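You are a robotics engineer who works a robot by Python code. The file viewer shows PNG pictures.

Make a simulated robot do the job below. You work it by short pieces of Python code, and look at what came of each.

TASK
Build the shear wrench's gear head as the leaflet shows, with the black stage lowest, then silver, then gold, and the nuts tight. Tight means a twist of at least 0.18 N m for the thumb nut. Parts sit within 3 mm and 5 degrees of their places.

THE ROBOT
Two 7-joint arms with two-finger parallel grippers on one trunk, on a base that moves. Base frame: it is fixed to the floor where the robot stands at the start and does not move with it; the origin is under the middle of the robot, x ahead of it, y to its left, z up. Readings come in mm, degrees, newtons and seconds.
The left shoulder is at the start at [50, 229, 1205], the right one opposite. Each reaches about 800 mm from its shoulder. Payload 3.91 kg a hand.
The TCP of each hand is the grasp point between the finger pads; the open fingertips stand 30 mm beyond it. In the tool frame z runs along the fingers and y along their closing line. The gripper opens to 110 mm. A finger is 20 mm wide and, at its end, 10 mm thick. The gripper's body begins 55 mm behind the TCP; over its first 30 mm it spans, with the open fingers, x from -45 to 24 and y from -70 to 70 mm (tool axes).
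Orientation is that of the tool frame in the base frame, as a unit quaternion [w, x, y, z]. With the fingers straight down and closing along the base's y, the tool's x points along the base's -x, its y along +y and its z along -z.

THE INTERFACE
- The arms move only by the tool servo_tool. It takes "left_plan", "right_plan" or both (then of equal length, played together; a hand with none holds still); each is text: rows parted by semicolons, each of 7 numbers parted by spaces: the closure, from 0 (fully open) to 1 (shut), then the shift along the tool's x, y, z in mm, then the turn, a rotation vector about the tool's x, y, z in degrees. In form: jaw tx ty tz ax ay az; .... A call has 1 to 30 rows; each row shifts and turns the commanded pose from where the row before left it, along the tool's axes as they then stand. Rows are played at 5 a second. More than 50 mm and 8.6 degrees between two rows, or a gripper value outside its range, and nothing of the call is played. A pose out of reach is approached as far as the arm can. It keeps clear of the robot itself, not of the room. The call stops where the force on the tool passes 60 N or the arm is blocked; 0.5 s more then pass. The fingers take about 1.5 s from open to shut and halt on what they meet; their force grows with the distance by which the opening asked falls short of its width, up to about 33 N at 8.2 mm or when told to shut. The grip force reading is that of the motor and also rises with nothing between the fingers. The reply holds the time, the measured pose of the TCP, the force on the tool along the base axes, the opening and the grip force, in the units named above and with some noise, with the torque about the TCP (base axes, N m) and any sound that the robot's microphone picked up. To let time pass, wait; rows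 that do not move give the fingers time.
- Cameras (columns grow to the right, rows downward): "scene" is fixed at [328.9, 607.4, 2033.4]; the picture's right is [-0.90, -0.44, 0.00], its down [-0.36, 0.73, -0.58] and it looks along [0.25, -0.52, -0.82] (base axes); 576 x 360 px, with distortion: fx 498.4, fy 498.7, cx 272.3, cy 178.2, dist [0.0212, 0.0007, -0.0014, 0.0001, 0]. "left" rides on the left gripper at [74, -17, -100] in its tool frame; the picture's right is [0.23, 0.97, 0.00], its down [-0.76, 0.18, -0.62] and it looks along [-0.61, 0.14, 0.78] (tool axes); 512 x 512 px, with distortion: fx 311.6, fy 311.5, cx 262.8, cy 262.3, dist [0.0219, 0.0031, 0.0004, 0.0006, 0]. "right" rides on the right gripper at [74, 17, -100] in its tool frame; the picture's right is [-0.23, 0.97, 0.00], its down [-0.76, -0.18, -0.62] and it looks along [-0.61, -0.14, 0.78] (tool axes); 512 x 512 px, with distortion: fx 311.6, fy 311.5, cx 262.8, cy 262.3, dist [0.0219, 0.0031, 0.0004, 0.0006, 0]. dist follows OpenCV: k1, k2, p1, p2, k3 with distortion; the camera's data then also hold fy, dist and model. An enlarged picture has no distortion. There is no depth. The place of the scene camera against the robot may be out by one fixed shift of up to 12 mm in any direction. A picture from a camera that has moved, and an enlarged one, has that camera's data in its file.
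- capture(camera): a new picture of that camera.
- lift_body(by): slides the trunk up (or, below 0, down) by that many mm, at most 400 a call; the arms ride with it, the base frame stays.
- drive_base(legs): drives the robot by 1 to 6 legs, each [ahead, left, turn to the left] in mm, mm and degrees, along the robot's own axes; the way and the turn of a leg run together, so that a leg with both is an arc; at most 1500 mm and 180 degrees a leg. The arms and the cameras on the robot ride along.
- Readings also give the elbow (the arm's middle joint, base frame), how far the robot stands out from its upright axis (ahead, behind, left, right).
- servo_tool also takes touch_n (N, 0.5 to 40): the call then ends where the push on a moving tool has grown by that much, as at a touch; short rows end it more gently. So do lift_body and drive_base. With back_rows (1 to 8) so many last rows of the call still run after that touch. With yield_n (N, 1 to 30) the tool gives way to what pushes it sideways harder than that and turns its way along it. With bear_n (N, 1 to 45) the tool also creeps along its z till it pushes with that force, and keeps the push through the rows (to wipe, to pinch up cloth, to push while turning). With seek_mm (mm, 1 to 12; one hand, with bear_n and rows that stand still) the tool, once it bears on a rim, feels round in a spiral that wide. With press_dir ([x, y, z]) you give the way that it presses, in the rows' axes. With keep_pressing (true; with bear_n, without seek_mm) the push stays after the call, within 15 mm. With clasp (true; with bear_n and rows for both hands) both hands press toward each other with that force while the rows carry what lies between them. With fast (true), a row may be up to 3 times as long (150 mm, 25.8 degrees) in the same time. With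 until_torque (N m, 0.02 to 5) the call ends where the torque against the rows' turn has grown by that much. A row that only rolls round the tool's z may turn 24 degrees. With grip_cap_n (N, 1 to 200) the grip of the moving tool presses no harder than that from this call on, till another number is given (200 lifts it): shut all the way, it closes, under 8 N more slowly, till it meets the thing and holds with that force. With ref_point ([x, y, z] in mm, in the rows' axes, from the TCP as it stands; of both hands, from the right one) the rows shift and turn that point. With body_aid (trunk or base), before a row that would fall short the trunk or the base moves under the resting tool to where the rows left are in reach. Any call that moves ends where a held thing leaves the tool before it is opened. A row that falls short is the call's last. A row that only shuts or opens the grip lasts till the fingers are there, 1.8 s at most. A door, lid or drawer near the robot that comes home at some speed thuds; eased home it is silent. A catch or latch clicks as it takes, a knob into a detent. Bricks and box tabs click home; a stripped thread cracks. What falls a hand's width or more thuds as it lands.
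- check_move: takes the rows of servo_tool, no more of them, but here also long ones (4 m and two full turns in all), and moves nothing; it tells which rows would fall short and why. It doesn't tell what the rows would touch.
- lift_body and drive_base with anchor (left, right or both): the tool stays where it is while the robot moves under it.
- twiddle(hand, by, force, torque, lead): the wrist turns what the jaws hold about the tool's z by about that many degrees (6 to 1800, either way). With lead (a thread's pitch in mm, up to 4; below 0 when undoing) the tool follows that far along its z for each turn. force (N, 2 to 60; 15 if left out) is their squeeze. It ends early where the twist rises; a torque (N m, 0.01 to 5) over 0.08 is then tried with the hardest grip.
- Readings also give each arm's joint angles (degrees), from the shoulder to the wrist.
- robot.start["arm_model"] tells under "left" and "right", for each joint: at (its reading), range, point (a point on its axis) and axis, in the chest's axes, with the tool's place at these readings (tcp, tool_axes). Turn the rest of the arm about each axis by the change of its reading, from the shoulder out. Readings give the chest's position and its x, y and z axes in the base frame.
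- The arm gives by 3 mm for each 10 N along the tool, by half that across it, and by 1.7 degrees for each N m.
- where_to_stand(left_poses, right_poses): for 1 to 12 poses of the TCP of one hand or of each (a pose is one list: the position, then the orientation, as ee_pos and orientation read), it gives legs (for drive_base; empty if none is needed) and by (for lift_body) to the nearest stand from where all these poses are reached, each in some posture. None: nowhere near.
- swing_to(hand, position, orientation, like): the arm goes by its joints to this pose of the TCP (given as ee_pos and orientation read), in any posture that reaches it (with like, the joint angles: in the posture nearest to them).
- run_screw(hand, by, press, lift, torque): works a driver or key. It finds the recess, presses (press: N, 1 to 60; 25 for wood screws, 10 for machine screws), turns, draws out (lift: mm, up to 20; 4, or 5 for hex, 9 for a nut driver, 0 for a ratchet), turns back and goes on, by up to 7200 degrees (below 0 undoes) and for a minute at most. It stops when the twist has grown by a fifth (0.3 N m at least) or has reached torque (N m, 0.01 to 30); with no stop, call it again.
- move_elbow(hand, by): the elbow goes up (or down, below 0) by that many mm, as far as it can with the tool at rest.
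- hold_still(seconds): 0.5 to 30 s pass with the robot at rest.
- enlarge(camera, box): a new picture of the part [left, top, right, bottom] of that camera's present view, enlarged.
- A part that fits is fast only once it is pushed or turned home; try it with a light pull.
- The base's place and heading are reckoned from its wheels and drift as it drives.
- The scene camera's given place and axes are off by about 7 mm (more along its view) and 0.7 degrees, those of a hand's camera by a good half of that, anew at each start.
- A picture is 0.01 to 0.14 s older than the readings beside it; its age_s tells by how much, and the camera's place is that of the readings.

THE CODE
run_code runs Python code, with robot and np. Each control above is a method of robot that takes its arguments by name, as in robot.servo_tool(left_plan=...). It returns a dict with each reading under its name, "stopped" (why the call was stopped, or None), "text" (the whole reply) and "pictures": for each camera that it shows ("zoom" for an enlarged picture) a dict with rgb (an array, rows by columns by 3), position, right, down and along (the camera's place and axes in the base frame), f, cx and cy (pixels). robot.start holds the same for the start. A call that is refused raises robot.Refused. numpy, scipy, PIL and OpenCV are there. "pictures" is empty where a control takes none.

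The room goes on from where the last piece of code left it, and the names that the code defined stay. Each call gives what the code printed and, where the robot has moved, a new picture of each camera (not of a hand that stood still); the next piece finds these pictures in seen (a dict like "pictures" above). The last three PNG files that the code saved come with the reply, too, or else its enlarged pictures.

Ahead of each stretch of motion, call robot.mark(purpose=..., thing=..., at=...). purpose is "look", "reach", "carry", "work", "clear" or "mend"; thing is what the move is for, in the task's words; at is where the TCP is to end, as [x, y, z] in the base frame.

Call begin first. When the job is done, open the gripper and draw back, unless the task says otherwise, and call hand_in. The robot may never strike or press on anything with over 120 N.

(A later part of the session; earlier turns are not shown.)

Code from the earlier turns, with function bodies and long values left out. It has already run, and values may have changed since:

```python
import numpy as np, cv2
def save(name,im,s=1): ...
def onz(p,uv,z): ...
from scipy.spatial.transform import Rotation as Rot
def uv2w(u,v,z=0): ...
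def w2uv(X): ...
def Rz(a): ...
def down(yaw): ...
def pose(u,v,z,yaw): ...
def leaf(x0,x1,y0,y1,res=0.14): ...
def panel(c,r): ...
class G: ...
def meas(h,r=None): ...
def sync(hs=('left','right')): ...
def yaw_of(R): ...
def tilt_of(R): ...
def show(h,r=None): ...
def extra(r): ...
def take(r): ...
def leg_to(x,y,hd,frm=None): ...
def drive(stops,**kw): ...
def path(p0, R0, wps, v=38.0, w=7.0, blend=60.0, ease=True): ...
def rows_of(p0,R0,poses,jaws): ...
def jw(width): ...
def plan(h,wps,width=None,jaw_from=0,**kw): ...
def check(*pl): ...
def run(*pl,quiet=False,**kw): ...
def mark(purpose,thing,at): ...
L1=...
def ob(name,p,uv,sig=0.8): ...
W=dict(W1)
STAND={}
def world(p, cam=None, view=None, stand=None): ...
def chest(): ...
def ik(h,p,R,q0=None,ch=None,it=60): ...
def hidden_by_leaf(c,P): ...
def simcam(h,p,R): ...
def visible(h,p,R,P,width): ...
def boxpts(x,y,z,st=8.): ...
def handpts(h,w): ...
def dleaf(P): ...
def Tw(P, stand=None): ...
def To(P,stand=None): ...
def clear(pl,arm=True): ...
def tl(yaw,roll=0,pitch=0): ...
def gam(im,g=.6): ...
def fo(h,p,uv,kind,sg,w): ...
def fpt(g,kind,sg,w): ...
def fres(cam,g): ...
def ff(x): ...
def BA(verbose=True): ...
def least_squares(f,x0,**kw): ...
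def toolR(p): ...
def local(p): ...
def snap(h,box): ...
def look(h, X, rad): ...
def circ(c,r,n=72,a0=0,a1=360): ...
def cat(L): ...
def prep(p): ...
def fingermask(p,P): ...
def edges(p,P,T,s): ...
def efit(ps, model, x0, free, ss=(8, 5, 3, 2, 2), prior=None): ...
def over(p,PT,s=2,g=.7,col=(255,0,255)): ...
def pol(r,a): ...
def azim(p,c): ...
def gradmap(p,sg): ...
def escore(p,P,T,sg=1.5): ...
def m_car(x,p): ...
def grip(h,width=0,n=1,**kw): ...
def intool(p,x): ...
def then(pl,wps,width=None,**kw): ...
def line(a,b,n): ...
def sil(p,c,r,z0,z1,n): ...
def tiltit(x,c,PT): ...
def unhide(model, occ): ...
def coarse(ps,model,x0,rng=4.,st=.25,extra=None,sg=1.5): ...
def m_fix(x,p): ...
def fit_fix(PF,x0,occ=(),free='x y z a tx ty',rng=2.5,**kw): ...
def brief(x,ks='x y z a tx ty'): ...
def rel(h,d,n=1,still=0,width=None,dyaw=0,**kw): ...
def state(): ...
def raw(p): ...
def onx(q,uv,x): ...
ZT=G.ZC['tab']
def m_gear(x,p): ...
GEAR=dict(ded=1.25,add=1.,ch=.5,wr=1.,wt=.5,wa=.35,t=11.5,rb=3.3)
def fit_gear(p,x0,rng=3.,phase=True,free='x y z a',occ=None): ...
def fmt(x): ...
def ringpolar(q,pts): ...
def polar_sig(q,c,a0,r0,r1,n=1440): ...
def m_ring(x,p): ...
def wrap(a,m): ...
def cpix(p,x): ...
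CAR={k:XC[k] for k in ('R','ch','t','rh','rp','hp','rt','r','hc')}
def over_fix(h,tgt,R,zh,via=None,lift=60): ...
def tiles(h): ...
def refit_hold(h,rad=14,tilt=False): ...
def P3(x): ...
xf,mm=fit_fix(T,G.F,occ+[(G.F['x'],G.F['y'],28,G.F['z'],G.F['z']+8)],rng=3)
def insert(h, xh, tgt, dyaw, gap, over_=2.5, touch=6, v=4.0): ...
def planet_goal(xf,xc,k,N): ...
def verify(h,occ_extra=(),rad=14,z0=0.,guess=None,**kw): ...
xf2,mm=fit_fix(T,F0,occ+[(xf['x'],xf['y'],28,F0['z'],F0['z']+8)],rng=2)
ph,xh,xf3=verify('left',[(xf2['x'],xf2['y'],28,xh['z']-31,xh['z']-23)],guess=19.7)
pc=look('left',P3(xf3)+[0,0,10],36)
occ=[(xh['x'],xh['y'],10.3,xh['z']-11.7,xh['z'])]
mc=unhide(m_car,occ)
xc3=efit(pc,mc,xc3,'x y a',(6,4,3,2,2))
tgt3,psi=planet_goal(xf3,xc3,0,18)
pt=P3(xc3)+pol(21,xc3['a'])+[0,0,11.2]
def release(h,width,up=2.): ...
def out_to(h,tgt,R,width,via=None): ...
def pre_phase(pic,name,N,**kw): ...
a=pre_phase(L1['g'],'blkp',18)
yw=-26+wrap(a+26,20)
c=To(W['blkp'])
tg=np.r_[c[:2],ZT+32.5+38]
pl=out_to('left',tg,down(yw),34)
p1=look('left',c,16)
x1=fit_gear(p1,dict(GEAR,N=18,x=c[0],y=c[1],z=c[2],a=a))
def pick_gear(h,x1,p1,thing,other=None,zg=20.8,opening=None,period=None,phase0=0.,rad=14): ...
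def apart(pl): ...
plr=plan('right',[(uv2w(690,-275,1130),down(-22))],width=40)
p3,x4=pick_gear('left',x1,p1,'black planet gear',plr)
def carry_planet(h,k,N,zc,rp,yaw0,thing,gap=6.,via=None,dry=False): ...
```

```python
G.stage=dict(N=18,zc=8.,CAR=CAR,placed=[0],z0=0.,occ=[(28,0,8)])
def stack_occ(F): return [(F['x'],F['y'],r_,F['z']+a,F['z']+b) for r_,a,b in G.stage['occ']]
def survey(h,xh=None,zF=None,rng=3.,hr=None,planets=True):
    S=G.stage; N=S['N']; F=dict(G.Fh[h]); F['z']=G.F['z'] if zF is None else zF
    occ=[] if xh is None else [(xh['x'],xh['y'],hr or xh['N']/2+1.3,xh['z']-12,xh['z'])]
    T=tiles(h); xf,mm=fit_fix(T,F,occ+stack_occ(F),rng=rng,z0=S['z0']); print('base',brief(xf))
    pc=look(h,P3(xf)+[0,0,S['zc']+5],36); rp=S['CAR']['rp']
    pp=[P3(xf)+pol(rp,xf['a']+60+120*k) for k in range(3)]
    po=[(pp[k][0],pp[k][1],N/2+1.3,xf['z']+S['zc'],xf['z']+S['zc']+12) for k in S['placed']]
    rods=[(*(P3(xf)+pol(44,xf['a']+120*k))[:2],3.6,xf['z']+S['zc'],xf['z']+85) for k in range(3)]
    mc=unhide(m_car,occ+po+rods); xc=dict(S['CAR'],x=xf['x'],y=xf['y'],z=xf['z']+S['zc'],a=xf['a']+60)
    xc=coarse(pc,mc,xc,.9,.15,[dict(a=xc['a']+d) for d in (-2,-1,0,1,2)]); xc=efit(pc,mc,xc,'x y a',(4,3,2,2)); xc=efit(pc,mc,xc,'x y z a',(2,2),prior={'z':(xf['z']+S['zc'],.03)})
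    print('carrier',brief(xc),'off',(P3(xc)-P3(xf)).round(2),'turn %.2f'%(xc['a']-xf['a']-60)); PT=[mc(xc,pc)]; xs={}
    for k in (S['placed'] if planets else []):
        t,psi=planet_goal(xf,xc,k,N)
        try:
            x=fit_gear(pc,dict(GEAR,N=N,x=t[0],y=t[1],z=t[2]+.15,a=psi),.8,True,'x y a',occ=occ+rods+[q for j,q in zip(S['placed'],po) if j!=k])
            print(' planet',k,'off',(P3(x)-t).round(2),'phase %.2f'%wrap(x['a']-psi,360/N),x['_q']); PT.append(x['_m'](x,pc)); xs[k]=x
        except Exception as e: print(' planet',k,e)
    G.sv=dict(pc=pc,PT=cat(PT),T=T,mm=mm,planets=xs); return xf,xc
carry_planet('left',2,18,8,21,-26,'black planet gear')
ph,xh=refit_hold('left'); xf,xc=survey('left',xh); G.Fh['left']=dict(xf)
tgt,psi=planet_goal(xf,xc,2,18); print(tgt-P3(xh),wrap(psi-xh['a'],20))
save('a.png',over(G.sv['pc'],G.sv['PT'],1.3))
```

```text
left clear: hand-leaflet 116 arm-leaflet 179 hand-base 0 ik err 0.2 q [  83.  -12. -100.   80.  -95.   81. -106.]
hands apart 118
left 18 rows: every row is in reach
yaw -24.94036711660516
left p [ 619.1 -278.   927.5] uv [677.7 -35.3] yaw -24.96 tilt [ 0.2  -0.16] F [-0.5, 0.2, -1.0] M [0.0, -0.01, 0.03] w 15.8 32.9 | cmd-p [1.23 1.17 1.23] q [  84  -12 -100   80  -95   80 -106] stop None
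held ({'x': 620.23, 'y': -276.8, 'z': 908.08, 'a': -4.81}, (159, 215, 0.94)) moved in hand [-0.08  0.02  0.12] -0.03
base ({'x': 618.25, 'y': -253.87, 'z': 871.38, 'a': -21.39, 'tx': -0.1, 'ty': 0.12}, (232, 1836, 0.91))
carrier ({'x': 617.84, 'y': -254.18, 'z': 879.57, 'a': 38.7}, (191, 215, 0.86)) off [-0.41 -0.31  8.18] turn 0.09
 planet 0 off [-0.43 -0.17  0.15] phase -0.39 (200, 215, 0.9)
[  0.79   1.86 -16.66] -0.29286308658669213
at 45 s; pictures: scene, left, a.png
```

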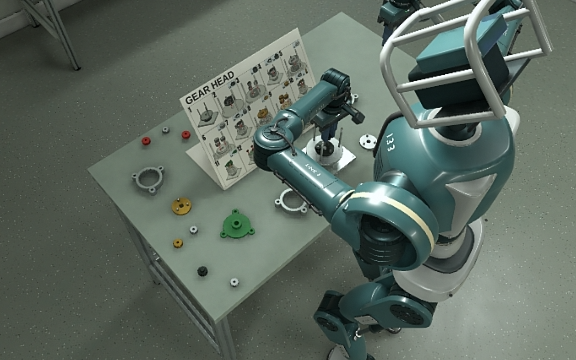

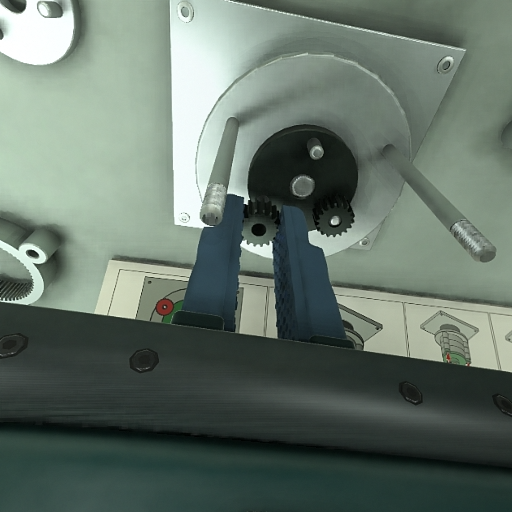

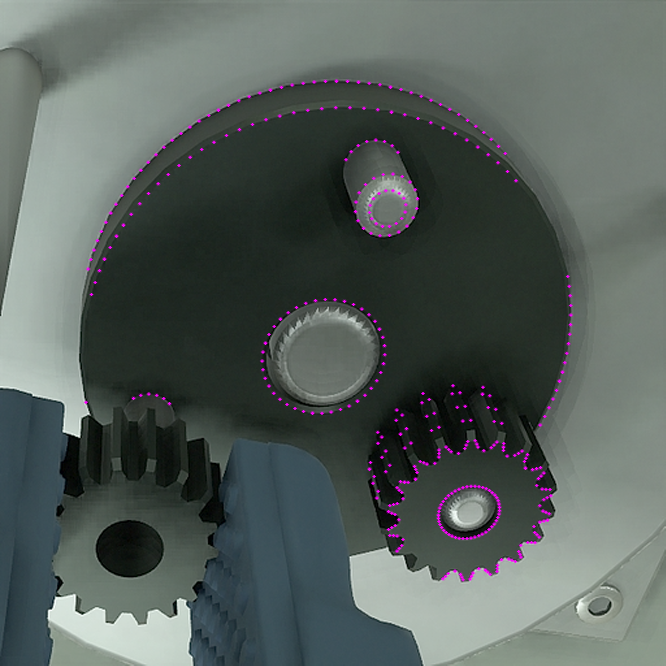

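```python
r=insert('left',xh,tgt+[.15,.1,.15],wrap(psi-xh['a'],20),5,touch=10,over_=2.)
ph,xh=refit_hold('left'); xf,xc=survey('left',xh,zF=xh['z']-20 if not r['stopped'] else None,rng=2)
tgt,psi=planet_goal(xf,xc,2,18); print('planet-goal',P3(xh)-tgt,wrap(xh['a']-psi,20))
save('a.png',over(G.sv['pc'],G.sv['PT'],1))
```

```text
shift [  0.94   1.96 -16.51] turn -0.29
left p [ 619.1 -276.3  910.3] uv [677.1 -33.7] yaw -24.96 tilt [ 0.2  -0.16] F [0.15, 0.77, 4.94] M [0.03, -0.05, 0.0] w 15.8 32.7 | cmd-p [ 2.17  1.43 -0.08] q [  82  -12 -102   79  -96   78 -106] stop None
held ({'x': 621.13, 'y': -274.86, 'z': 889.62, 'a': -4.82}, (160, 215, 0.85)) moved in hand [-0.05  0.01  0.07] -0.01
base ({'x': 618.31, 'y': -254.47, 'z': 869.5, 'a': -21.41, 'tx': -0.13, 'ty': 0.15}, (205, 1782, 0.91))
carrier ({'x': 618.02, 'y': -254.67, 'z': 877.5, 'a': 38.79}, (176, 209, 0.82)) off [-0.29 -0.2   8.01] turn 0.20
 planet 0 off [-0.4  -0.11  0.15] phase 0.01 (158, 215, 0.92)
planet-goal [-0.09  0.56  0.26] 0.562380675768452
at 47 s; pictures: scene, left, a.png
```

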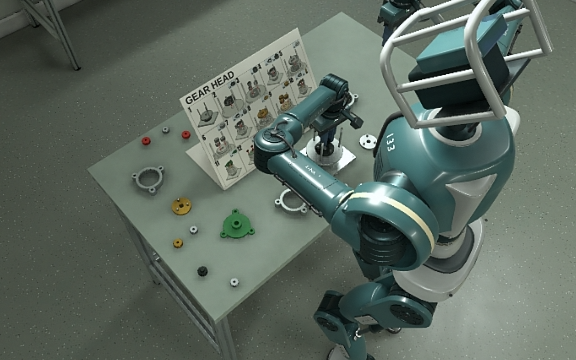

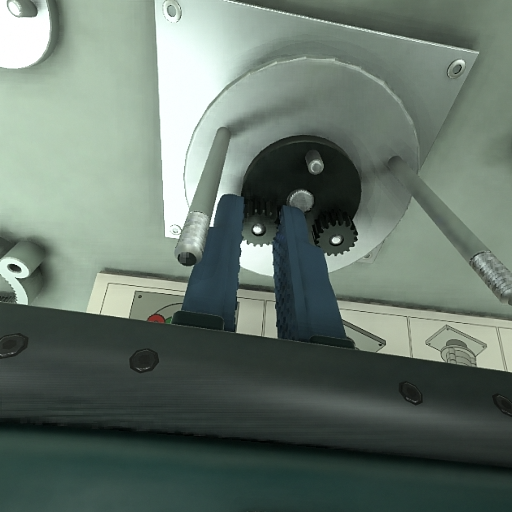

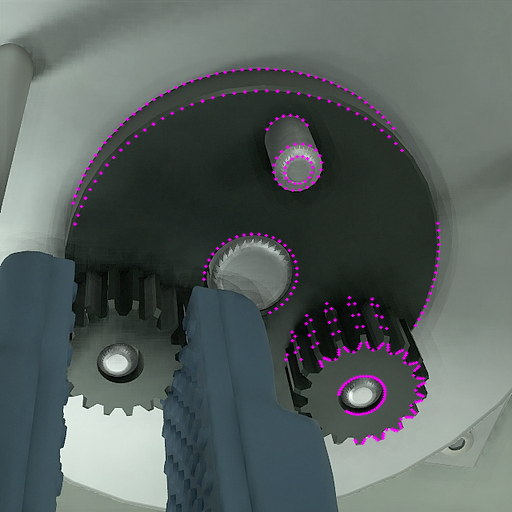

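```python
G.stage['placed']=[0,2]
def wts(l=None,r=None):
    kw={}
    if l: kw['left_poses']=l
    if r: kw['right_poses']=r
    a=robot.where_to_stand(**kw); x,y,hd=G.r['robot x, y, heading']
    if a.get('legs') is None: print(a['text']); return
    for l_ in a['legs']:
        d=Rz(hd)[:2,:2]@l_[:2]; x+=d[0];y+=d[1];hd+=l_[2]
    print('stand uv',w2uv([x,y]).round(),'heading',round(hd+21.2),'by',a['by'])
b3=(1016,95); s3=(1076,273); g3=(1055,142)
wts(l=[pose(*b3,855,-90)],r=[pose(*s3,855,-90)])
wts(l=[pose(*b3,855,-90)])
wts(l=[pose(800,100,855,-90),pose(1100,300,855,-90),pose(800,500,855,-90)],r=[pose(800,100,855,-90),pose(520,300,855,-90)])
wts(l=[pose(800,140,855,-90),pose(1100,500,855,-90)],r=[pose(800,140,855,-90),pose(520,500,855,-90)])
wts(l=[pose(800,200,855,-90),pose(1200,500,855,-90)],r=[pose(800,200,855,-90),pose(420,500,855,-90)])
wts(l=[pose(*b3,855,-130),pose(1400,300,855,-130)],r=[pose(*s3,855,-130),pose(800,500,855,-130)])
wts(l=[pose(1059,-135,855,0)])
wts(r=[pose(1059,-135,855,20)])
wts(r=[pose(1059,-135,855,20),pose(1000,-500,855,20)])
```

```text
stand uv [1423.  168.] heading 0 by -100.0
stand uv [278.  96.] heading -75 by -100.0
legs: None
by: None
legs: None
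by: None
legs: None
by: None
legs: None
by: None
stand uv [1428. -141.] heading 15 by 0.0
stand uv [317. -49.] heading 75 by -300.0
stand uv [1428. -141.] heading -15 by 0.0
at 47 s; pictures: scene
```

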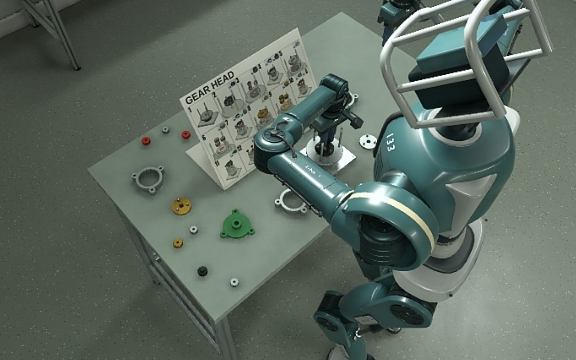

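```python
for vv in (450,350,300,250,200):
    print(vv,end=' '); wts(l=[pose(1050,vv,900,-90),pose(1300,700,900,-90)],r=[pose(700,vv,900,-90),pose(400,700,900,-90)])
print('l only')
for vv in (250,150,95,0):
    print(vv,end=' '); wts(l=[pose(1016,vv,855,-90),pose(1100,850,900,0)])
```

```text
450 stand uv [848. 869.] heading -75 by 0.0
350 stand uv [848. 869.] heading -75 by -100.0
300 stand uv [848. 869.] heading -75 by -100.0
250 legs: None
by: None
200 legs: None
by: None
l only
250 stand uv [1476.  260.] heading 30 by 0.0
150 stand uv [1476.  260.] heading 45 by 0.0
95 stand uv [1476.  260.] heading 45 by -100.0
0 stand uv [1423.  168.] heading 45 by -100.0
at 47 s; pictures: scene
```

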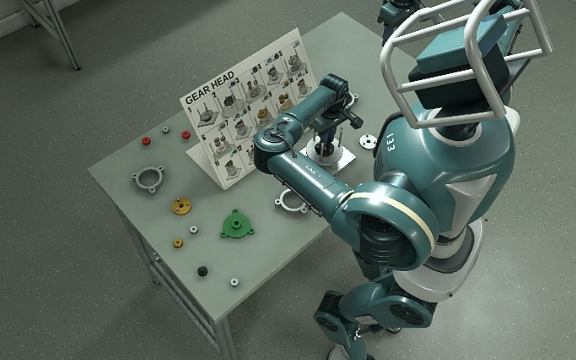

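```python
tg=uv2w(645,310,1140)
mark('clear','black planet gear',tg)
release('left',27)
p0,R0_=G.cmd['left']
pl=plan('left',[(np.r_[p0[:2],998],R0_)],v=28,ease=False); pl=then(pl,[(np.r_[p0[:2]+[5,60],1045],R0_),(tg,down(-10))],width=34); clear(pl); check(pl)
run(pl)
def st(u,v,hd): w_=uv2w(u,v); return (w_[0],w_[1],hd-21.2)
mark('reach','black planet gear',np.r_[W['blkp3'][:2],853])
drive([st(165,480,0),st(560,885,-90),st(1045,885,-90),st(1440,500,-165)])
show('left');show('right')
```

```text
left clear: hand-leaflet 117 arm-leaflet 181 hand-base 0 ik err 0.0 q [ 103.   48.  -82.  111.  -76.  103. -119.]
left 15 rows: every row is in reach
left p [ 712.2   54.9 1137.9] uv [644.1 308.7] yaw -10.21 tilt [-0.12 -0.1 ] F [0.3, 0.0, -0.7] M [-0.01, -0.01, 0.01] w 34.1 0.1 | cmd-p [1.25 0.87 2.1 ] q [ 103   48  -82  111  -76  103 -119] stop None
[[-72.1, 471.1, -14.9], [-7.9, 628.3, -90.0], [0.0, 485.0, 0.0], [69.9, 588.9, -75.0]]
at [1498.3, -111.5, 168.6] [1437.22  437.87] took 19.900000000000006 None [452.0, 295.0, 507.0, 601.0] [1495.3, -114.3, 1206.0]
left p [1059.6 -213.8 1138.1] uv [1065.2  183.8] yaw 164.13 tilt [ 0.11 -0.02] F [-0.4, 0.0, 0.2] M [-0.01, -0.03, 0.01] w 34.1 0.0 | cmd-p [0. 0. 0.] q [ 103   48  -82  111  -76  103 -118] stop None
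right p [1280.4  326.8 1129.7] uv [1075.6  767.7] yaw 152.59 tilt [-0.08  0.14] F [0.8, 0.8, 0.1] M [0.0, -0.01, 0.04] w 40.4 0.1 | cmd-p [0. 0. 0.] q [  85   91  -60  125  -76  110 -128] stop None
at 71 s; pictures: scene, right, left
```

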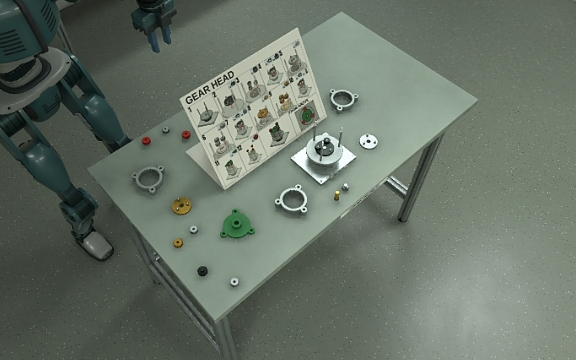

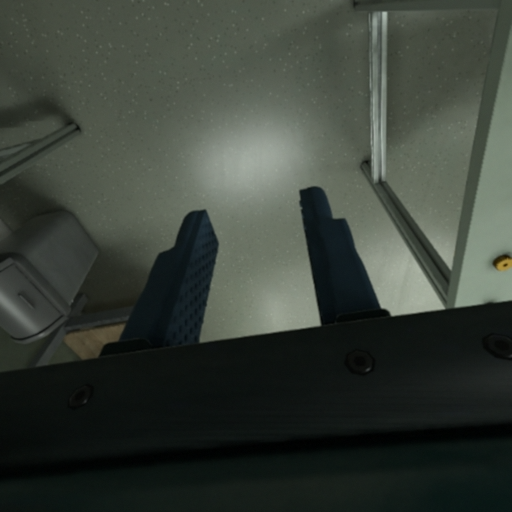

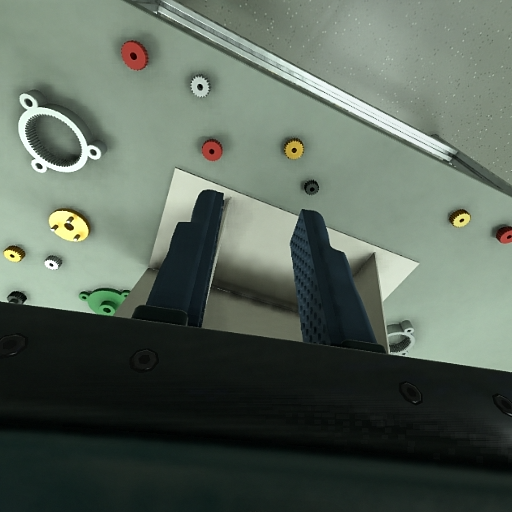

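```python
def full(h):
    z=robot.capture(camera=h)['pictures'][h]; z['h']=h; z['stand']=G.stand; z['clock']=G.r['clock']; z['w']=G.r[h+'_gripper_width']; z['cmd']=G.cmd[h][0].copy(); return local(z)
def reloc(p,d):
    A=np.array([onz(p,uv,W[n][2])[:2] for n,uv in d.items()]); B=np.array([W[n][:2] for n in d]); return reloc_pts(A,B)
def reloc_pts(A,B):
    a=A-A.mean(0); b=B-B.mean(0); th=np.degrees(np.arctan2((a[:,0]*b[:,1]-a[:,1]*b[:,0]).sum(),(a*b).sum()))
    c=np.array([615,-251.]); R=Rz(th)[:2,:2]; t=B.mean(0)-c-R@(A.mean(0)-c); STAND[G.stand]=np.r_[t,th]
    print('stand',STAND[G.stand],'res',((A-c)@R.T+c+t-B).round(1).tolist()); x,y,hd=G.r['robot x, y, heading']; print('robot truly at',w2uv(Tw([x,y,0])),hd+th+21.2)
pL=full('left')
reloc(pL,{'nut1':(134,56),'silp3':(200,86),'nut2':(212,151),'goldp3':(294,149),'blkp3':(311,187),'goldp2':(460,218),'goldp':(14,255),'silp2':(52,263)})
PRE={}
for n,N in (('blkp3',18),('silp3',21),('goldp3',24),('goldp2',24)):
    c=To(W[n]); q=look('left',c,25); x=fit_gear(q,dict(GEAR,N=N,x=c[0],y=c[1],z=c[2],a=0.),3.,free='x y a'); print(n,brief(x),P3(x)-c); PRE[n]=(x,q)
save('a.png',np.hstack([over(q,m_gear(x,q),1)[100:400,100:400] for x,q in PRE.values()]))
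```

```text
stand [ 36.83 -25.08   4.75] res [[-2.5, -1.5], [-1.7, -0.7], [-1.7, -0.7], [-1.2, 0.5], [1.0, 2.3], [1.9, 6.6], [1.1, -3.9], [3.1, -2.7]]
robot truly at [1440.77  490.25] 194.54835574809812
blkp3 ({'x': 941.53, 'y': -280.55, 'z': 832.78, 'a': 0.28}, (209, 209, 0.95)) [-2.32  0.73  0.  ]
silp3 ({'x': 1072.48, 'y': -147.11, 'z': 832.78, 'a': -0.9}, (242, 243, 0.99)) [-2.67 -0.22  0.  ]
goldp3 ({'x': 996.68, 'y': -254.88, 'z': 832.78, 'a': -6.51}, (270, 270, 0.99)) [-2.58  0.43  0.  ]
goldp2 ({'x': 879.88, 'y': -504.03, 'z': 832.78, 'a': 3.11}, (265, 265, 0.97)) [-1.73  2.7   0.  ]
at 71 s; pictures: a.png
```

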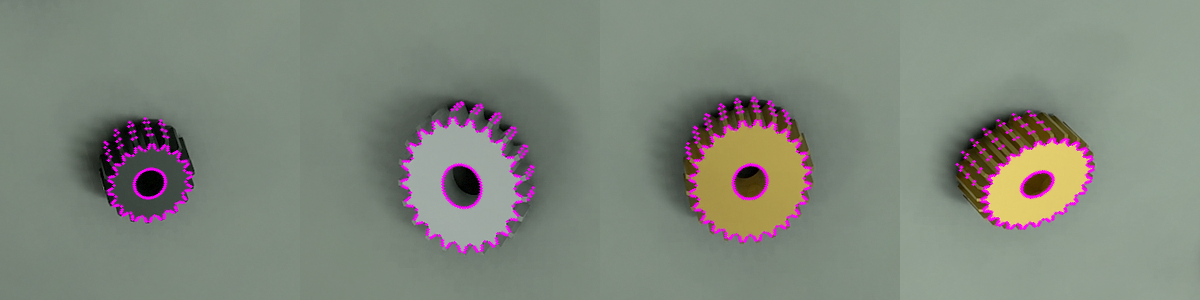

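```python
def uvo(u,v,z): return To(uv2w(u,v,z))
def yo(hd): return hd-21.2-STAND[G.stand][2]
xb=PRE['blkp3'][0]; xs=PRE['silp3'][0]
yw=165+wrap(xb['a']-165,20); tg=np.r_[xb['x'],xb['y'],ZT+32.5+38]
pll=plan('left',[(tg+[18,0,150],down(yw)),(tg+[0,0,40],down(yw)),(tg,down(yw))],width=34,blend=40); clear(pll); check(pll)
ywr=165+wrap(xs['a']-165,360/21); print(yw,ywr)
plr=plan('right',[(uvo(1080,400,1010),down(ywr))],width=36); clear(plr); check(plr)
mark('reach','black planet gear',tg-[0,0,38]); run(pll,plr)
p1=look('left',P3(xb),16); x1=fit_gear(p1,xb); print(brief(x1),intool(p1,x1),yaw_of(p1['Rt']))
save('a.png',over(p1,m_gear(x1,p1),1,.55))
```

```text
left clear: hand-leaflet 29 arm-leaflet 34 hand-base 247 ik err 0.2 q [  78.   47.  -94.   85.  -97.   76. -149.]
left 10 rows: every row is in reach
160.27868548839533 170.52668244148015
right clear: hand-leaflet 132 arm-leaflet 174 hand-base 470 ik err 0.0 q [ 79.  17. -80. 108. -98. 100. -92.]
right 12 rows: every row is in reach
left p [ 941.6 -280.5  891.4] uv [979.3  79. ] yaw 160.30 tilt [-0.13 -0.09] F [-1.1, 0.0, -0.6] M [-0.02, 0.03, 0.0] w 34.1 0.0 | cmd-p [-0.07 -0.05  0.46] q [  78   48  -94   85  -98   76 -149] stop None
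right p [1134.6  -34.8 1012.1] uv [1070.4  377.9] yaw 170.48 tilt [ 0.23 -0.02] F [0.7, 1.7, 1.0] M [-0.02, -0.02, 0.03] w 36.4 0.0 | cmd-p [-0.19  0.   -2.1 ] q [ 81  17 -82 108 -96  98 -93] stop None
({'x': 938.61, 'y': -281.23, 'z': 832.04, 'a': 0.21}, (214, 215, 0.99)) [-2.4   1.41 59.82] 160.4869726467109
at 74 s; pictures: scene, right, left, a.png
```

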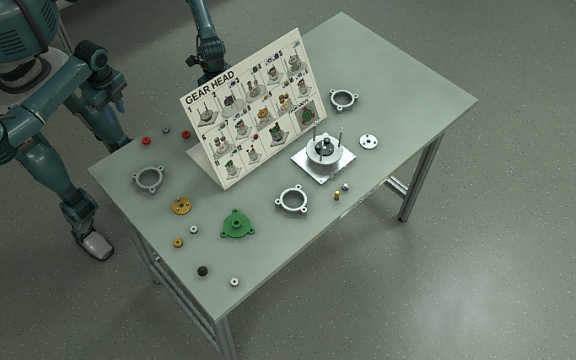

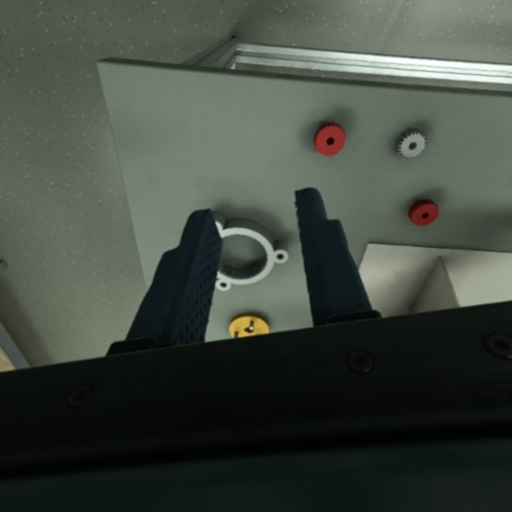

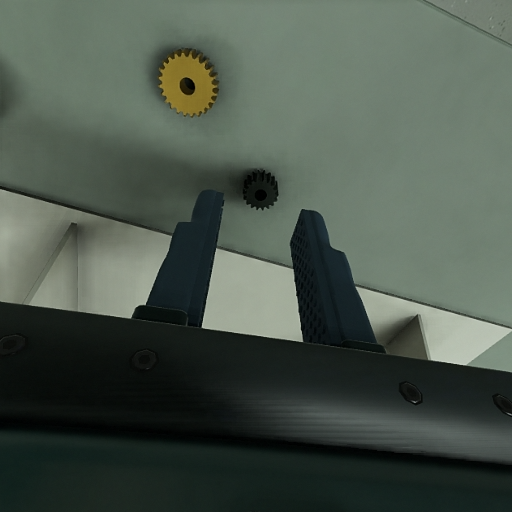

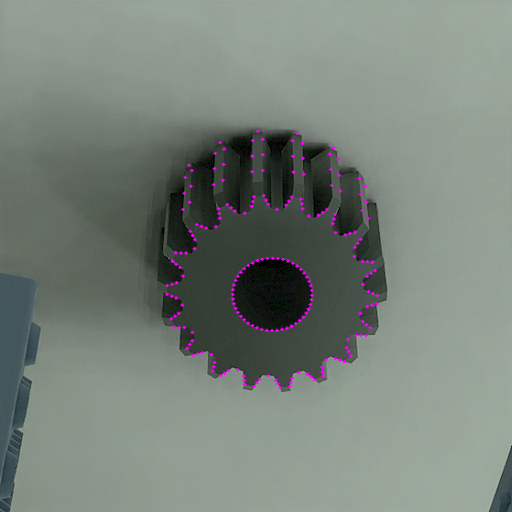

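```python
p3,x4=pick_gear('left',x1,p1,'black planet gear')
def robo(a,l,z):
    x,y,hd=G.r['robot x, y, heading']; return np.array([x,y,0])+Rz(hd)@np.array([a,l,z])
def rhd(): return G.r['robot x, y, heading'][2]
p0,R0_=G.cmd['left']
pll=plan('left',[(p0+[15,-5,80],R0_),(robo(410,260,1145),down(rhd()-12))],blend=40); clear(pll); check(pll)
c=P3(xs)+[-2.9,-.7,-.7]; ywr=168+wrap(xs['a']+3-168,360/21); tg=np.r_[c[:2],ZT+32.5+38]
plr=plan('right',[(tg+[0,8,45],down(ywr)),(tg,down(ywr))],width=36,v=22,blend=30); clear(plr); check(plr); apart(plr)
mark('reach','silver planet gear',tg-[0,0,38]); run(pll,plr)
p1=look('right',c,18); x1=fit_gear(p1,dict(xs,x=c[0],y=c[1]),4); print(brief(x1),intool(p1,x1),yaw_of(p1['Rt']))
save('a.png',np.hstack([over(p3,m_gear(x4,p3),1,.55),over(p1,m_gear(x1,p1),1,.55)]))
```

```text
left p [ 938.8 -282.4  852.9] uv [977.4  76.2] yaw 159.85 tilt [-0.15 -0.21] F [-0.08, 0.03, -0.04] M [0.0, 0.03, -0.01] w 16.2 32.9 | cmd-p [-0.19  1.17 -0.06] q [  74   46  -95   81  -99   72 -151] stop None
in hand ({'x': 938.23, 'y': -281.16, 'z': 831.98, 'a': 0.43}, (167, 215, 0.95)) [-0.39 -0.01 20.87] 0.41
left clear: hand-leaflet 31 arm-leaflet 39 hand-base 248 ik err 0.3 q [ 103.   58.  -81.  110.  -76.  106. -137.]
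left 10 rows: every row is in reach
right clear: hand-leaflet 81 arm-leaflet 91 hand-base 374 ik err 0.2 q [  73.   -6.  -92.   73. -107.   85. -105.]
right 10 rows: every row is in reach
hands apart 35
left p [1044.  -286.2 1144.8] uv [1076.8  110.7] yaw 156.80 tilt [-0.11  0.02] F [-0.3, -0.4, 0.0] M [-0.02, -0.01, -0.02] w 16.2 32.7 | cmd-p [1.   0.67 0.2 ] q [ 101   59  -79  111  -77  107 -137] stop None
right p [1070.  -147.9  893. ] uv [1051.1  249. ] yaw 173.35 tilt [-0.01 -0.11] F [0.1, 0.7, -1.0] M [0.01, -0.01, 0.01] w 36.4 0.0 | cmd-p [-0.42  0.09 -1.14] q [  73   -7  -92   72 -106   84 -105] stop None
({'x': 1071.33, 'y': -148.42, 'z': 831.36, 'a': -1.33}, (235, 237, 0.94)) [ 1.85  0.24 60.49] 173.1316446874862
at 78 s; pictures: scene, right, left, a.png
```

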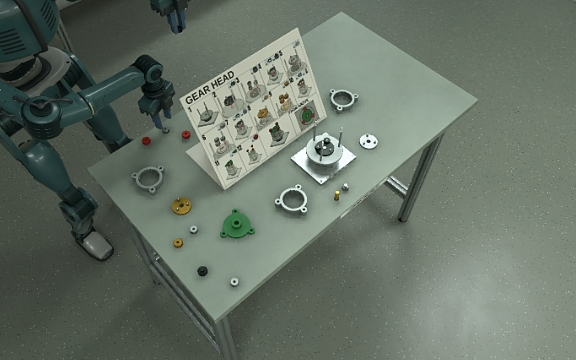

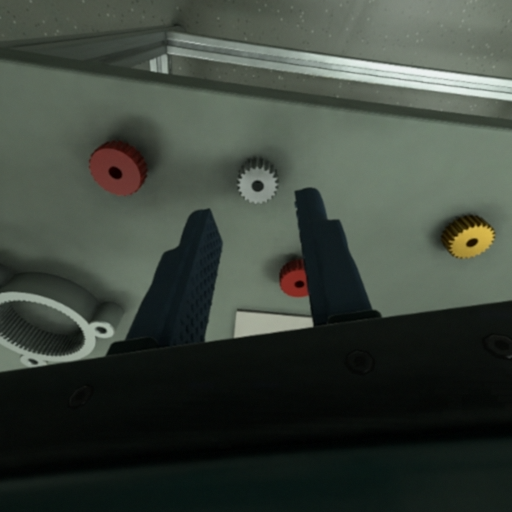

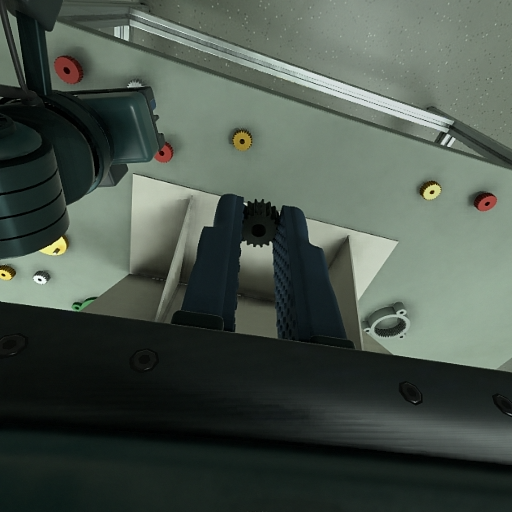

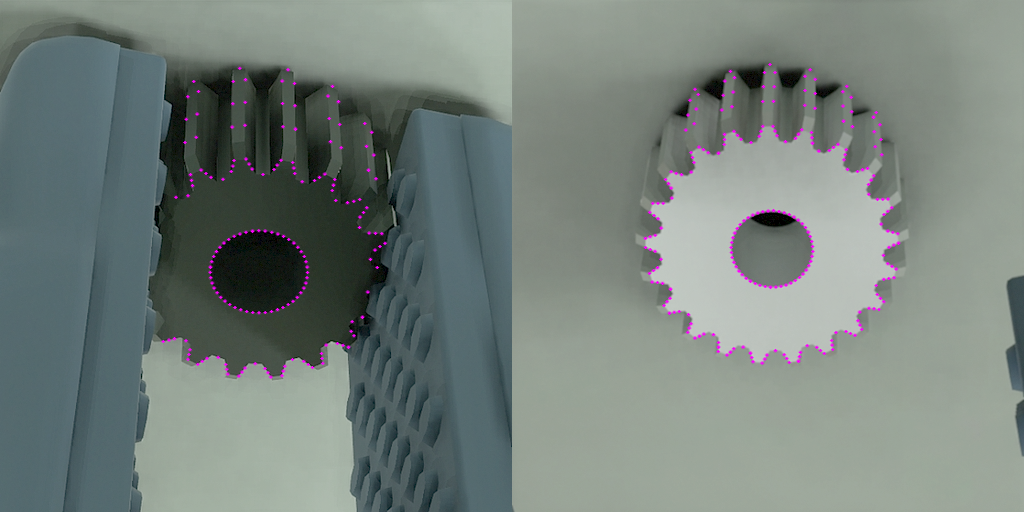

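```python
p3,x4=pick_gear('right',x1,p1,'silver planet gear',zg=21.3,phase0=-3,rad=16)
p0,R0_=G.cmd['right']
plr=plan('right',[(p0+[0,5,80],R0_),(robo(295,-450,1130),down(rhd()-18))],blend=40); clear(plr); check(plr); apart(plr)
mark('carry','black planet gear',[598,-247,912])
run(plr)
def true_pose():
    x,y,hd=G.r['robot x, y, heading']; w_=Tw([x,y,0]); return [w_[0],w_[1],hd+STAND[G.stand][2]]
def drive_true(stops,**kw):
    legs=[];frm=true_pose()
    for s_ in stops: legs.append(leg_to(*s_,frm=frm)); frm=list(s_)
    print(legs); t0=G.r['clock']; old={h:(G.cmd[h],G.r['robot x, y, heading']) for h in G.cmd}
    r=take(robot.drive_base(legs=legs,**kw)); sync(); G.stand+=1
    x,y,hd=r['robot x, y, heading']; th=wrap(frm[2]-hd,360); c=np.array([615,-251.])
    STAND[G.stand]=np.r_[np.array(frm[:2])-c-Rz(th)[:2,:2]@(np.array([x,y])-c),th]
    print('odometry',r['robot x, y, heading'],'guess',STAND[G.stand],'took %.1f'%(r['clock']-t0),r['stopped'],r['stands out'])
    return r
drive_true([st(1045,885,-90),st(560,885,-90),st(165,480,0),st(290,23,15)])
save('a.png',over(p3,m_gear(x4,p3),1,.55))
```

```text
right p [1072.  -147.2  854.5] uv [1052.7  250.4] yaw 173.58 tilt [-0.24 -0.22] F [0.07, -0.11, 0.08] M [-0.01, -0.03, -0.03] w 18.8 32.8 | cmd-p [-0.67 -1.22 -1.84] q [  69   -8  -95   69 -108   80 -106] stop None
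in hand ({'x': 1071.23, 'y': -148.43, 'z': 830.88, 'a': -1.36}, (180, 237, 0.94)) [-0.09 -0.04 21.79] -3.3
right clear: hand-leaflet 83 arm-leaflet 92 hand-base 375 ik err 0.0 q [  90.   98.  -68.  118.  -79.  110. -141.]
right 20 rows: every row is in reach
hands apart 40
right p [1299.3  388.6 1131.4] uv [1070.8  832.2] yaw 150.68 tilt [ 0.16 -0.28] F [-0.2, -0.3, -0.6] M [0.03, 0.02, -0.01] w 18.8 32.8 | cmd-p [-1.23 -0.87 -1.4 ] q [  86   97  -63  117  -78  110 -141] stop None
[[-75.5, -597.0, 75.45], [-0.0, -485.0, 0.0], [7.9, -628.3, 90.0], [64.5, -470.7, 15.0]]
odometry [275.4, -48.7, -7.9] guess [  9.14 -24.56   1.7 ] took 20.0 None [453.0, 295.0, 549.0, 598.0]
at 105 s; pictures: scene, right, left, a.png
```

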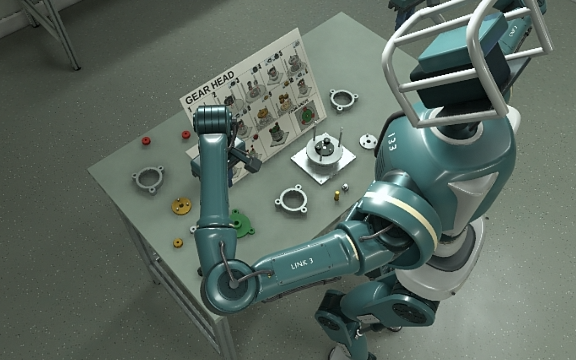

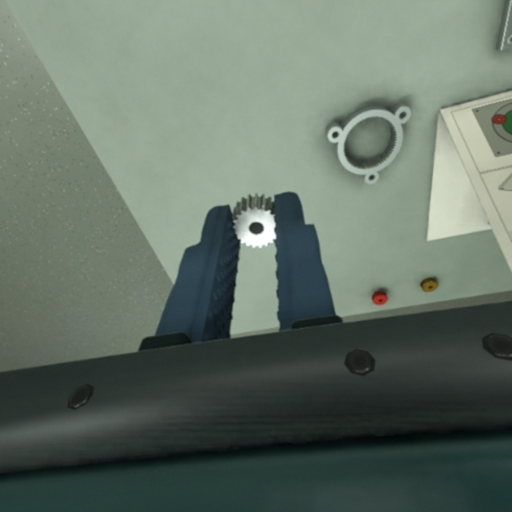

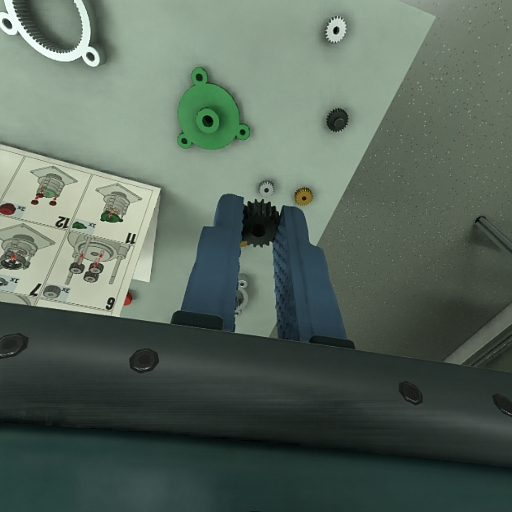

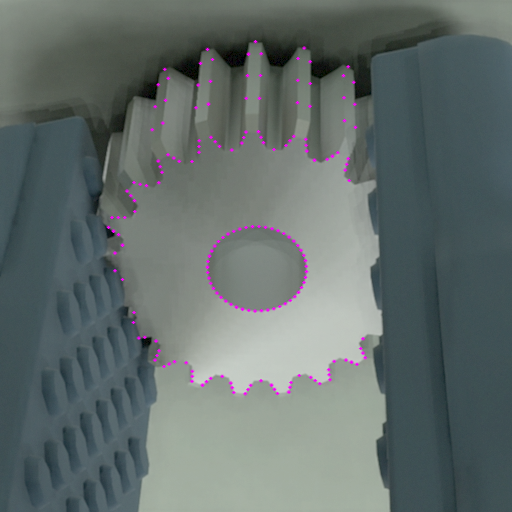

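```python
def reloc2(dl=None,dr=None):
    A=[];B=[]
    for h,d in (('left',dl),('right',dr)):
        if d:
            p=full(h); A+=[onz(p,uv,W[n][2])[:2] for n,uv in d.items()]; B+=[W[n][:2] for n in d]
    reloc_pts(np.array(A),np.array(B))
    c=To(W['peg']); G.F=dict(G.F,x=c[0],y=c[1],z=871.,a=-21.45-STAND[G.stand][2]); G.Fh={h:dict(G.F) for h in ('left','right')}
reloc2({'cov1':(199,76),'cov2':(185,141),'cov3':(244,132),'silp':(336,30),'silp2':(266,188),'goldp':(304,196),'ringA3':(91,57),'ringA2':(7,23)},{'ringR1':(335,134),'ringR2':(403,115),'ringR3':(372,178)})
def over_fix(h,tgt,R,zh,via=None,lift=None):
    p0,R0=G.cmd[h]; zt=G.F['z']+85+50
    if lift is None: lift=60 if p0[2]<950 else 0
    wp=[(p0+[0,0,lift],R0)] if lift else []
    wp+=via or []
    d=p0[:2]-tgt[:2]; n=np.linalg.norm(d)
    if n>110 and (not via) and p0[2]<zt: wp.append((np.r_[tgt[:2]+d/n*85,zt+5],R))
    wp+=[(np.r_[tgt[:2],max(zt+8,zh+20)],R),(np.r_[tgt[:2],max(zt-12,zh)],R)]
    pl=plan(h,wp,blend=30)
    if zh<zt-13: pl=then(pl,[(np.r_[tgt[:2],zh],R)],v=22)
    return pl
carry_planet('left',1,18,8,21,-27,'black planet gear',gap=7)
ph,xh=refit_hold('left'); xf,xc=survey('left',xh,rng=4); G.Fh['left']=dict(xf)
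tgt,psi=planet_goal(xf,xc,1,18); print(tgt-P3(xh),wrap(psi-xh['a'],20))
save('a.png',over(G.sv['pc'],G.sv['PT'],1.3))
```

```text
stand [ 15.68 -30.92   2.16] res [[0.0, -0.0], [1.5, 0.7], [1.1, 1.7], [1.1, -0.4], [-2.3, -0.6], [-2.9, -0.4], [1.7, -0.3], [0.9, -0.5], [-1.0, 0.3], [-0.3, -0.0], [0.1, -0.4]]
robot truly at [297.97  16.32] 15.455149415532656
left clear: hand-leaflet 145 arm-leaflet 207 hand-base 0 ik err 0.3 q [  85.   -7. -101.   92.  -96.   80. -100.]
hands apart 199
left 17 rows: every row is in reach
yaw -27.516860417622127
left p [ 580.9 -215.3  928.6] uv [619.4   9.3] yaw -27.18 tilt [0.08 0.33] F [-0.3, 0.0, 0.7] M [0.02, -0.03, 0.01] w 16.3 33.4 | cmd-p [-0.56  0.55  1.47] q [  85   -7 -100   92  -96   81 -100] stop None
held ({'x': 580.7, 'y': -214.82, 'z': 909.3, 'a': -186.49}, (168, 215, 0.9)) moved in hand [ 0.    0.02 -0.1 ] 0.14
base ({'x': 601.58, 'y': -223.25, 'z': 871.04, 'a': -23.43, 'tx': -0.19, 'ty': 0.07}, (241, 1836, 0.94))
carrier ({'x': 601.27, 'y': -223.41, 'z': 879.05, 'a': 36.82}, (86, 124, 0.99)) off [-0.3  -0.16  8.  ] turn 0.25
 planet 0 off [-0.39 -0.14  0.15] phase 0.21 (39, 210, 0.97)
 planet 2 'int' object has no attribute 'argmax'
[  1.27  -0.32 -18.41] -1.036290345680186
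at 109 s; pictures: scene, left, a.png
```

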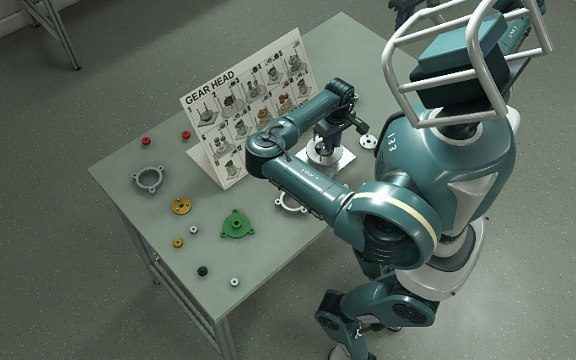

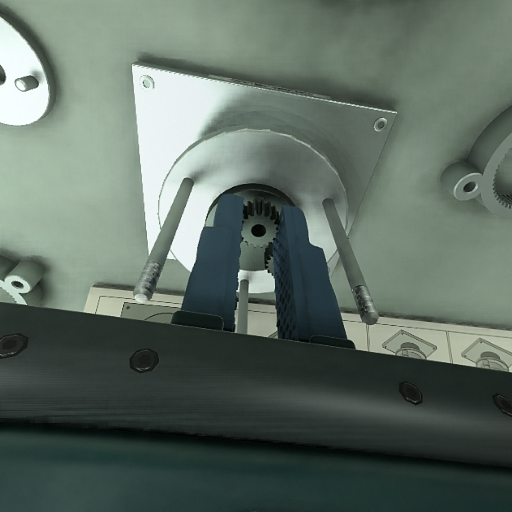

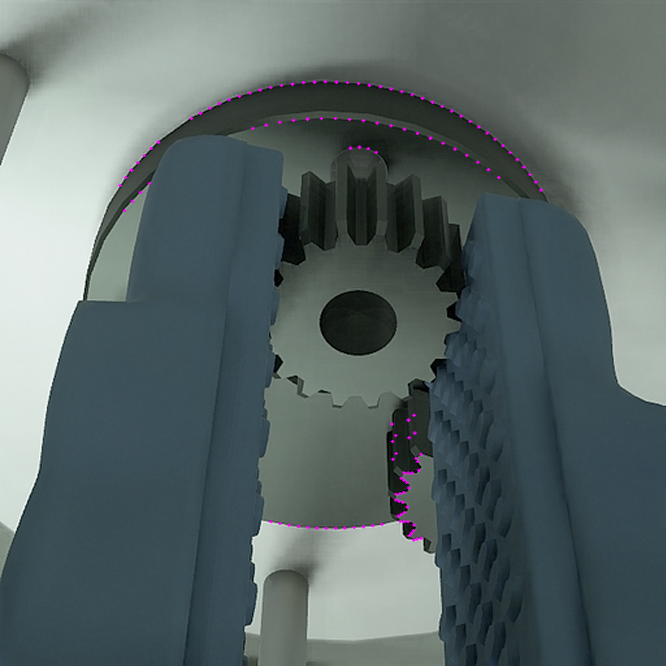

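```python
r=insert('left',xh,tgt+[.1,.05,.15],wrap(psi-xh['a'],20),7,touch=10,over_=2.)
ph,xh=refit_hold('left'); xf,xc=survey('left',xh,zF=xh['z']-20 if not r['stopped'] else None,rng=2,planets=False)
tgt,psi=planet_goal(xf,xc,1,18); print('planet-goal',P3(xh)-tgt,wrap(xh['a']-psi,20))
save('a.png',over(ph,m_gear(xh,ph),1))
```

```text
shift [  1.37  -0.27 -18.26] turn -1.04
left p [ 581.2 -216.4  911.5] uv [620.1   8.4] yaw -28.49 tilt [0.14 0.08] F [0.36, 1.53, 5.08] M [0.02, -0.01, -0.02] w 16.3 33.2 | cmd-p [ 0.51  1.39 -1.69] q [  83   -8 -102   90  -97   79 -102] stop None
held ({'x': 582.1, 'y': -215.09, 'z': 888.99, 'a': -187.78}, (167, 215, 0.92)) moved in hand [-0.03  0.03 -0.04] 0.18
base ({'x': 601.93, 'y': -222.14, 'z': 868.91, 'a': -23.52, 'tx': -0.1, 'ty': 0.14}, (180, 1734, 0.98))
carrier ({'x': 601.66, 'y': -222.64, 'z': 876.91, 'a': 34.48}, (49, 130, 1.0)) off [-0.27 -0.5   8.  ] turn -2.00
planet-goal [-0.61 -1.49  0.23] -5.426380445377163
at 111 s; pictures: scene, left, a.png
```

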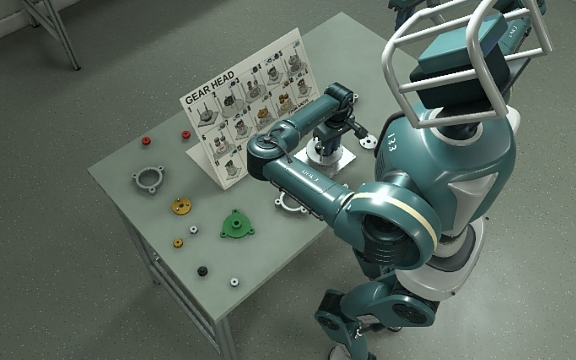

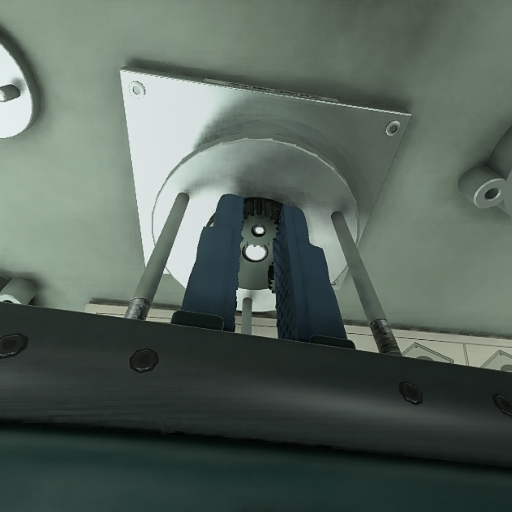

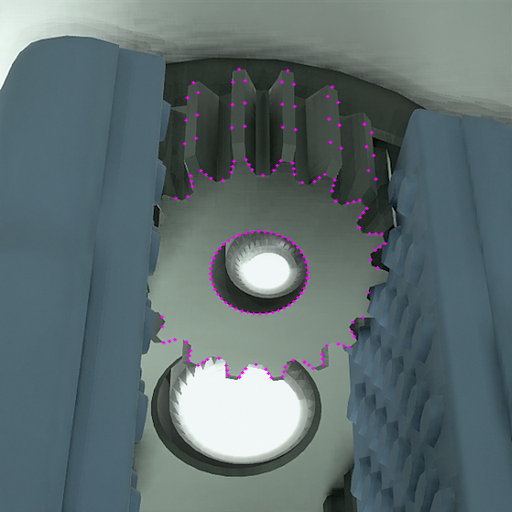

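```python
def m_carpin(x,p):
    c=P3(x); q=c+pol(x['rp'],x['a']+120*x['k']); az=x.setdefault('_az',{}).setdefault(id(p),azim(p,c))
    L=[circ(c,x['rh'],40,az+70,az+290),circ(q+[0,0,x['hp']],1.6,24),circ(q+[0,0,x['hp']-1.3],3.,14,az+110,az+250),circ(c-[0,0,x['t']-x['ch']],x['R'],60,az-60,az+60),circ(c-[0,0,x['ch']],x['R'],60,az+120,az+240)]
    return cat(L)
def seat_state(h,k,xh,xf):
    S=G.stage; pc=look(h,(P3(xf)*.4+P3(xh)*.6),24)
    x=dict(S['CAR'],x=xf['x'],y=xf['y'],z=xf['z']+S['zc'],a=xf['a']+60,k=k)
    x=coarse(pc,m_carpin,x,.7,.1,[dict(a=x['a']+d) for d in np.arange(-4,4.1,.5)]); x=efit(pc,m_carpin,x,'x y a',(3,2,2))
    N=S['N']; th=xf['a']+60+120*k; Rr=Rz(-th); pin=P3(x)+pol(x['rp'],x['a']+120*k); nom=P3(xf)+pol(x['rp'],th)
    print('carrier off',(P3(x)-P3(xf))[:2].round(2),'turn %.2f'%(x['a']-xf['a']-60),x['_q'],'| (rad,tan) pin',(Rr@(pin-nom))[:2].round(2),'planet',(Rr@(P3(xh)-nom))[:2].round(2),'top %.2f'%(xh['z']-xf['z']),'mesh err mm %.2f'%mesh_err(xf,xh))
    return x,pc
def mesh_err(xf,x):
    # how far the planet's outer tooth is from the middle of the ring's gap, along the pitch circle
    d=P3(x)-P3(xf); th=np.degrees(np.arctan2(d[1],d[0])); N=x['N']
    return wrap(np.radians(x['a']-th)*N/2-np.radians(xf['a']-1.05-th)*30,np.pi)
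xc,pc=seat_state('left',1,xh,xf)
save('a.png',over(pc,m_carpin(xc,pc),1.5))
```

```text
carrier off [-0.22 -0.49] turn 1.70 (81, 198, 0.75) | (rad,tan) pin [-0.    1.16] planet [0.   1.45] top 20.08 mesh err mm 1.32
at 111 s; pictures: a.png
```

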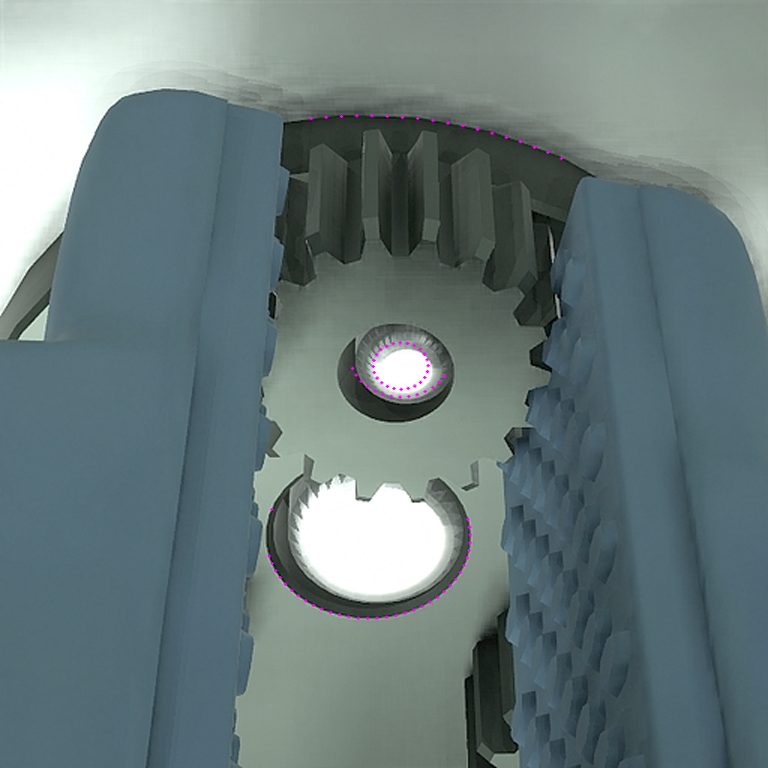

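```python
mark('work','black planet gear',G.cmd['left'][0])
rel('left',[.66,1.55,1.6],2,1)
def recheck(h,k):
    ph,xh=refit_hold(h); F=dict(G.Fh[h]); F['z']=xh['z']-G.stage['zc']-12.1
    xf,mm=fit_fix(tiles(h),F,[(xh['x'],xh['y'],xh['N']/2+1.3,xh['z']-12,xh['z'])]+stack_occ(F),rng=2,z0=G.stage['z0']); print('base',brief(xf))
    xc,pc=seat_state(h,k,xh,xf); return xh,xf,xc,pc
xh,xf,xc,pc=recheck('left',1)
save('a.png',over(pc,m_carpin(xc,pc),1))
```

```text
left p [ 581.4 -214.3  909.8] uv [619.5  10.5] yaw -28.49 tilt [ 0.11 -0.03] F [1.3, -1.7, 2.6] M [-0.04, -0.01, 0.0] w 16.3 32.7 | cmd-p [0.97 0.84 1.61] q [  83   -7 -102   90  -97   79 -102] stop None
held ({'x': 582.76, 'y': -213.64, 'z': 890.59, 'a': -187.7}, (167, 215, 0.93)) moved in hand [-0.03  0.01 -0.05] 0.24
base ({'x': 601.59, 'y': -222.21, 'z': 870.55, 'a': -23.51, 'tx': -0.26, 'ty': 0.05}, (176, 1746, 0.97))
carrier off [ 0.16 -0.18] turn 1.15 (77, 198, 0.78) | (rad,tan) pin [-0.22  0.53] planet [-0.31 -0.35] top 20.04 mesh err mm -0.46
at 112 s; pictures: scene, a.png
```

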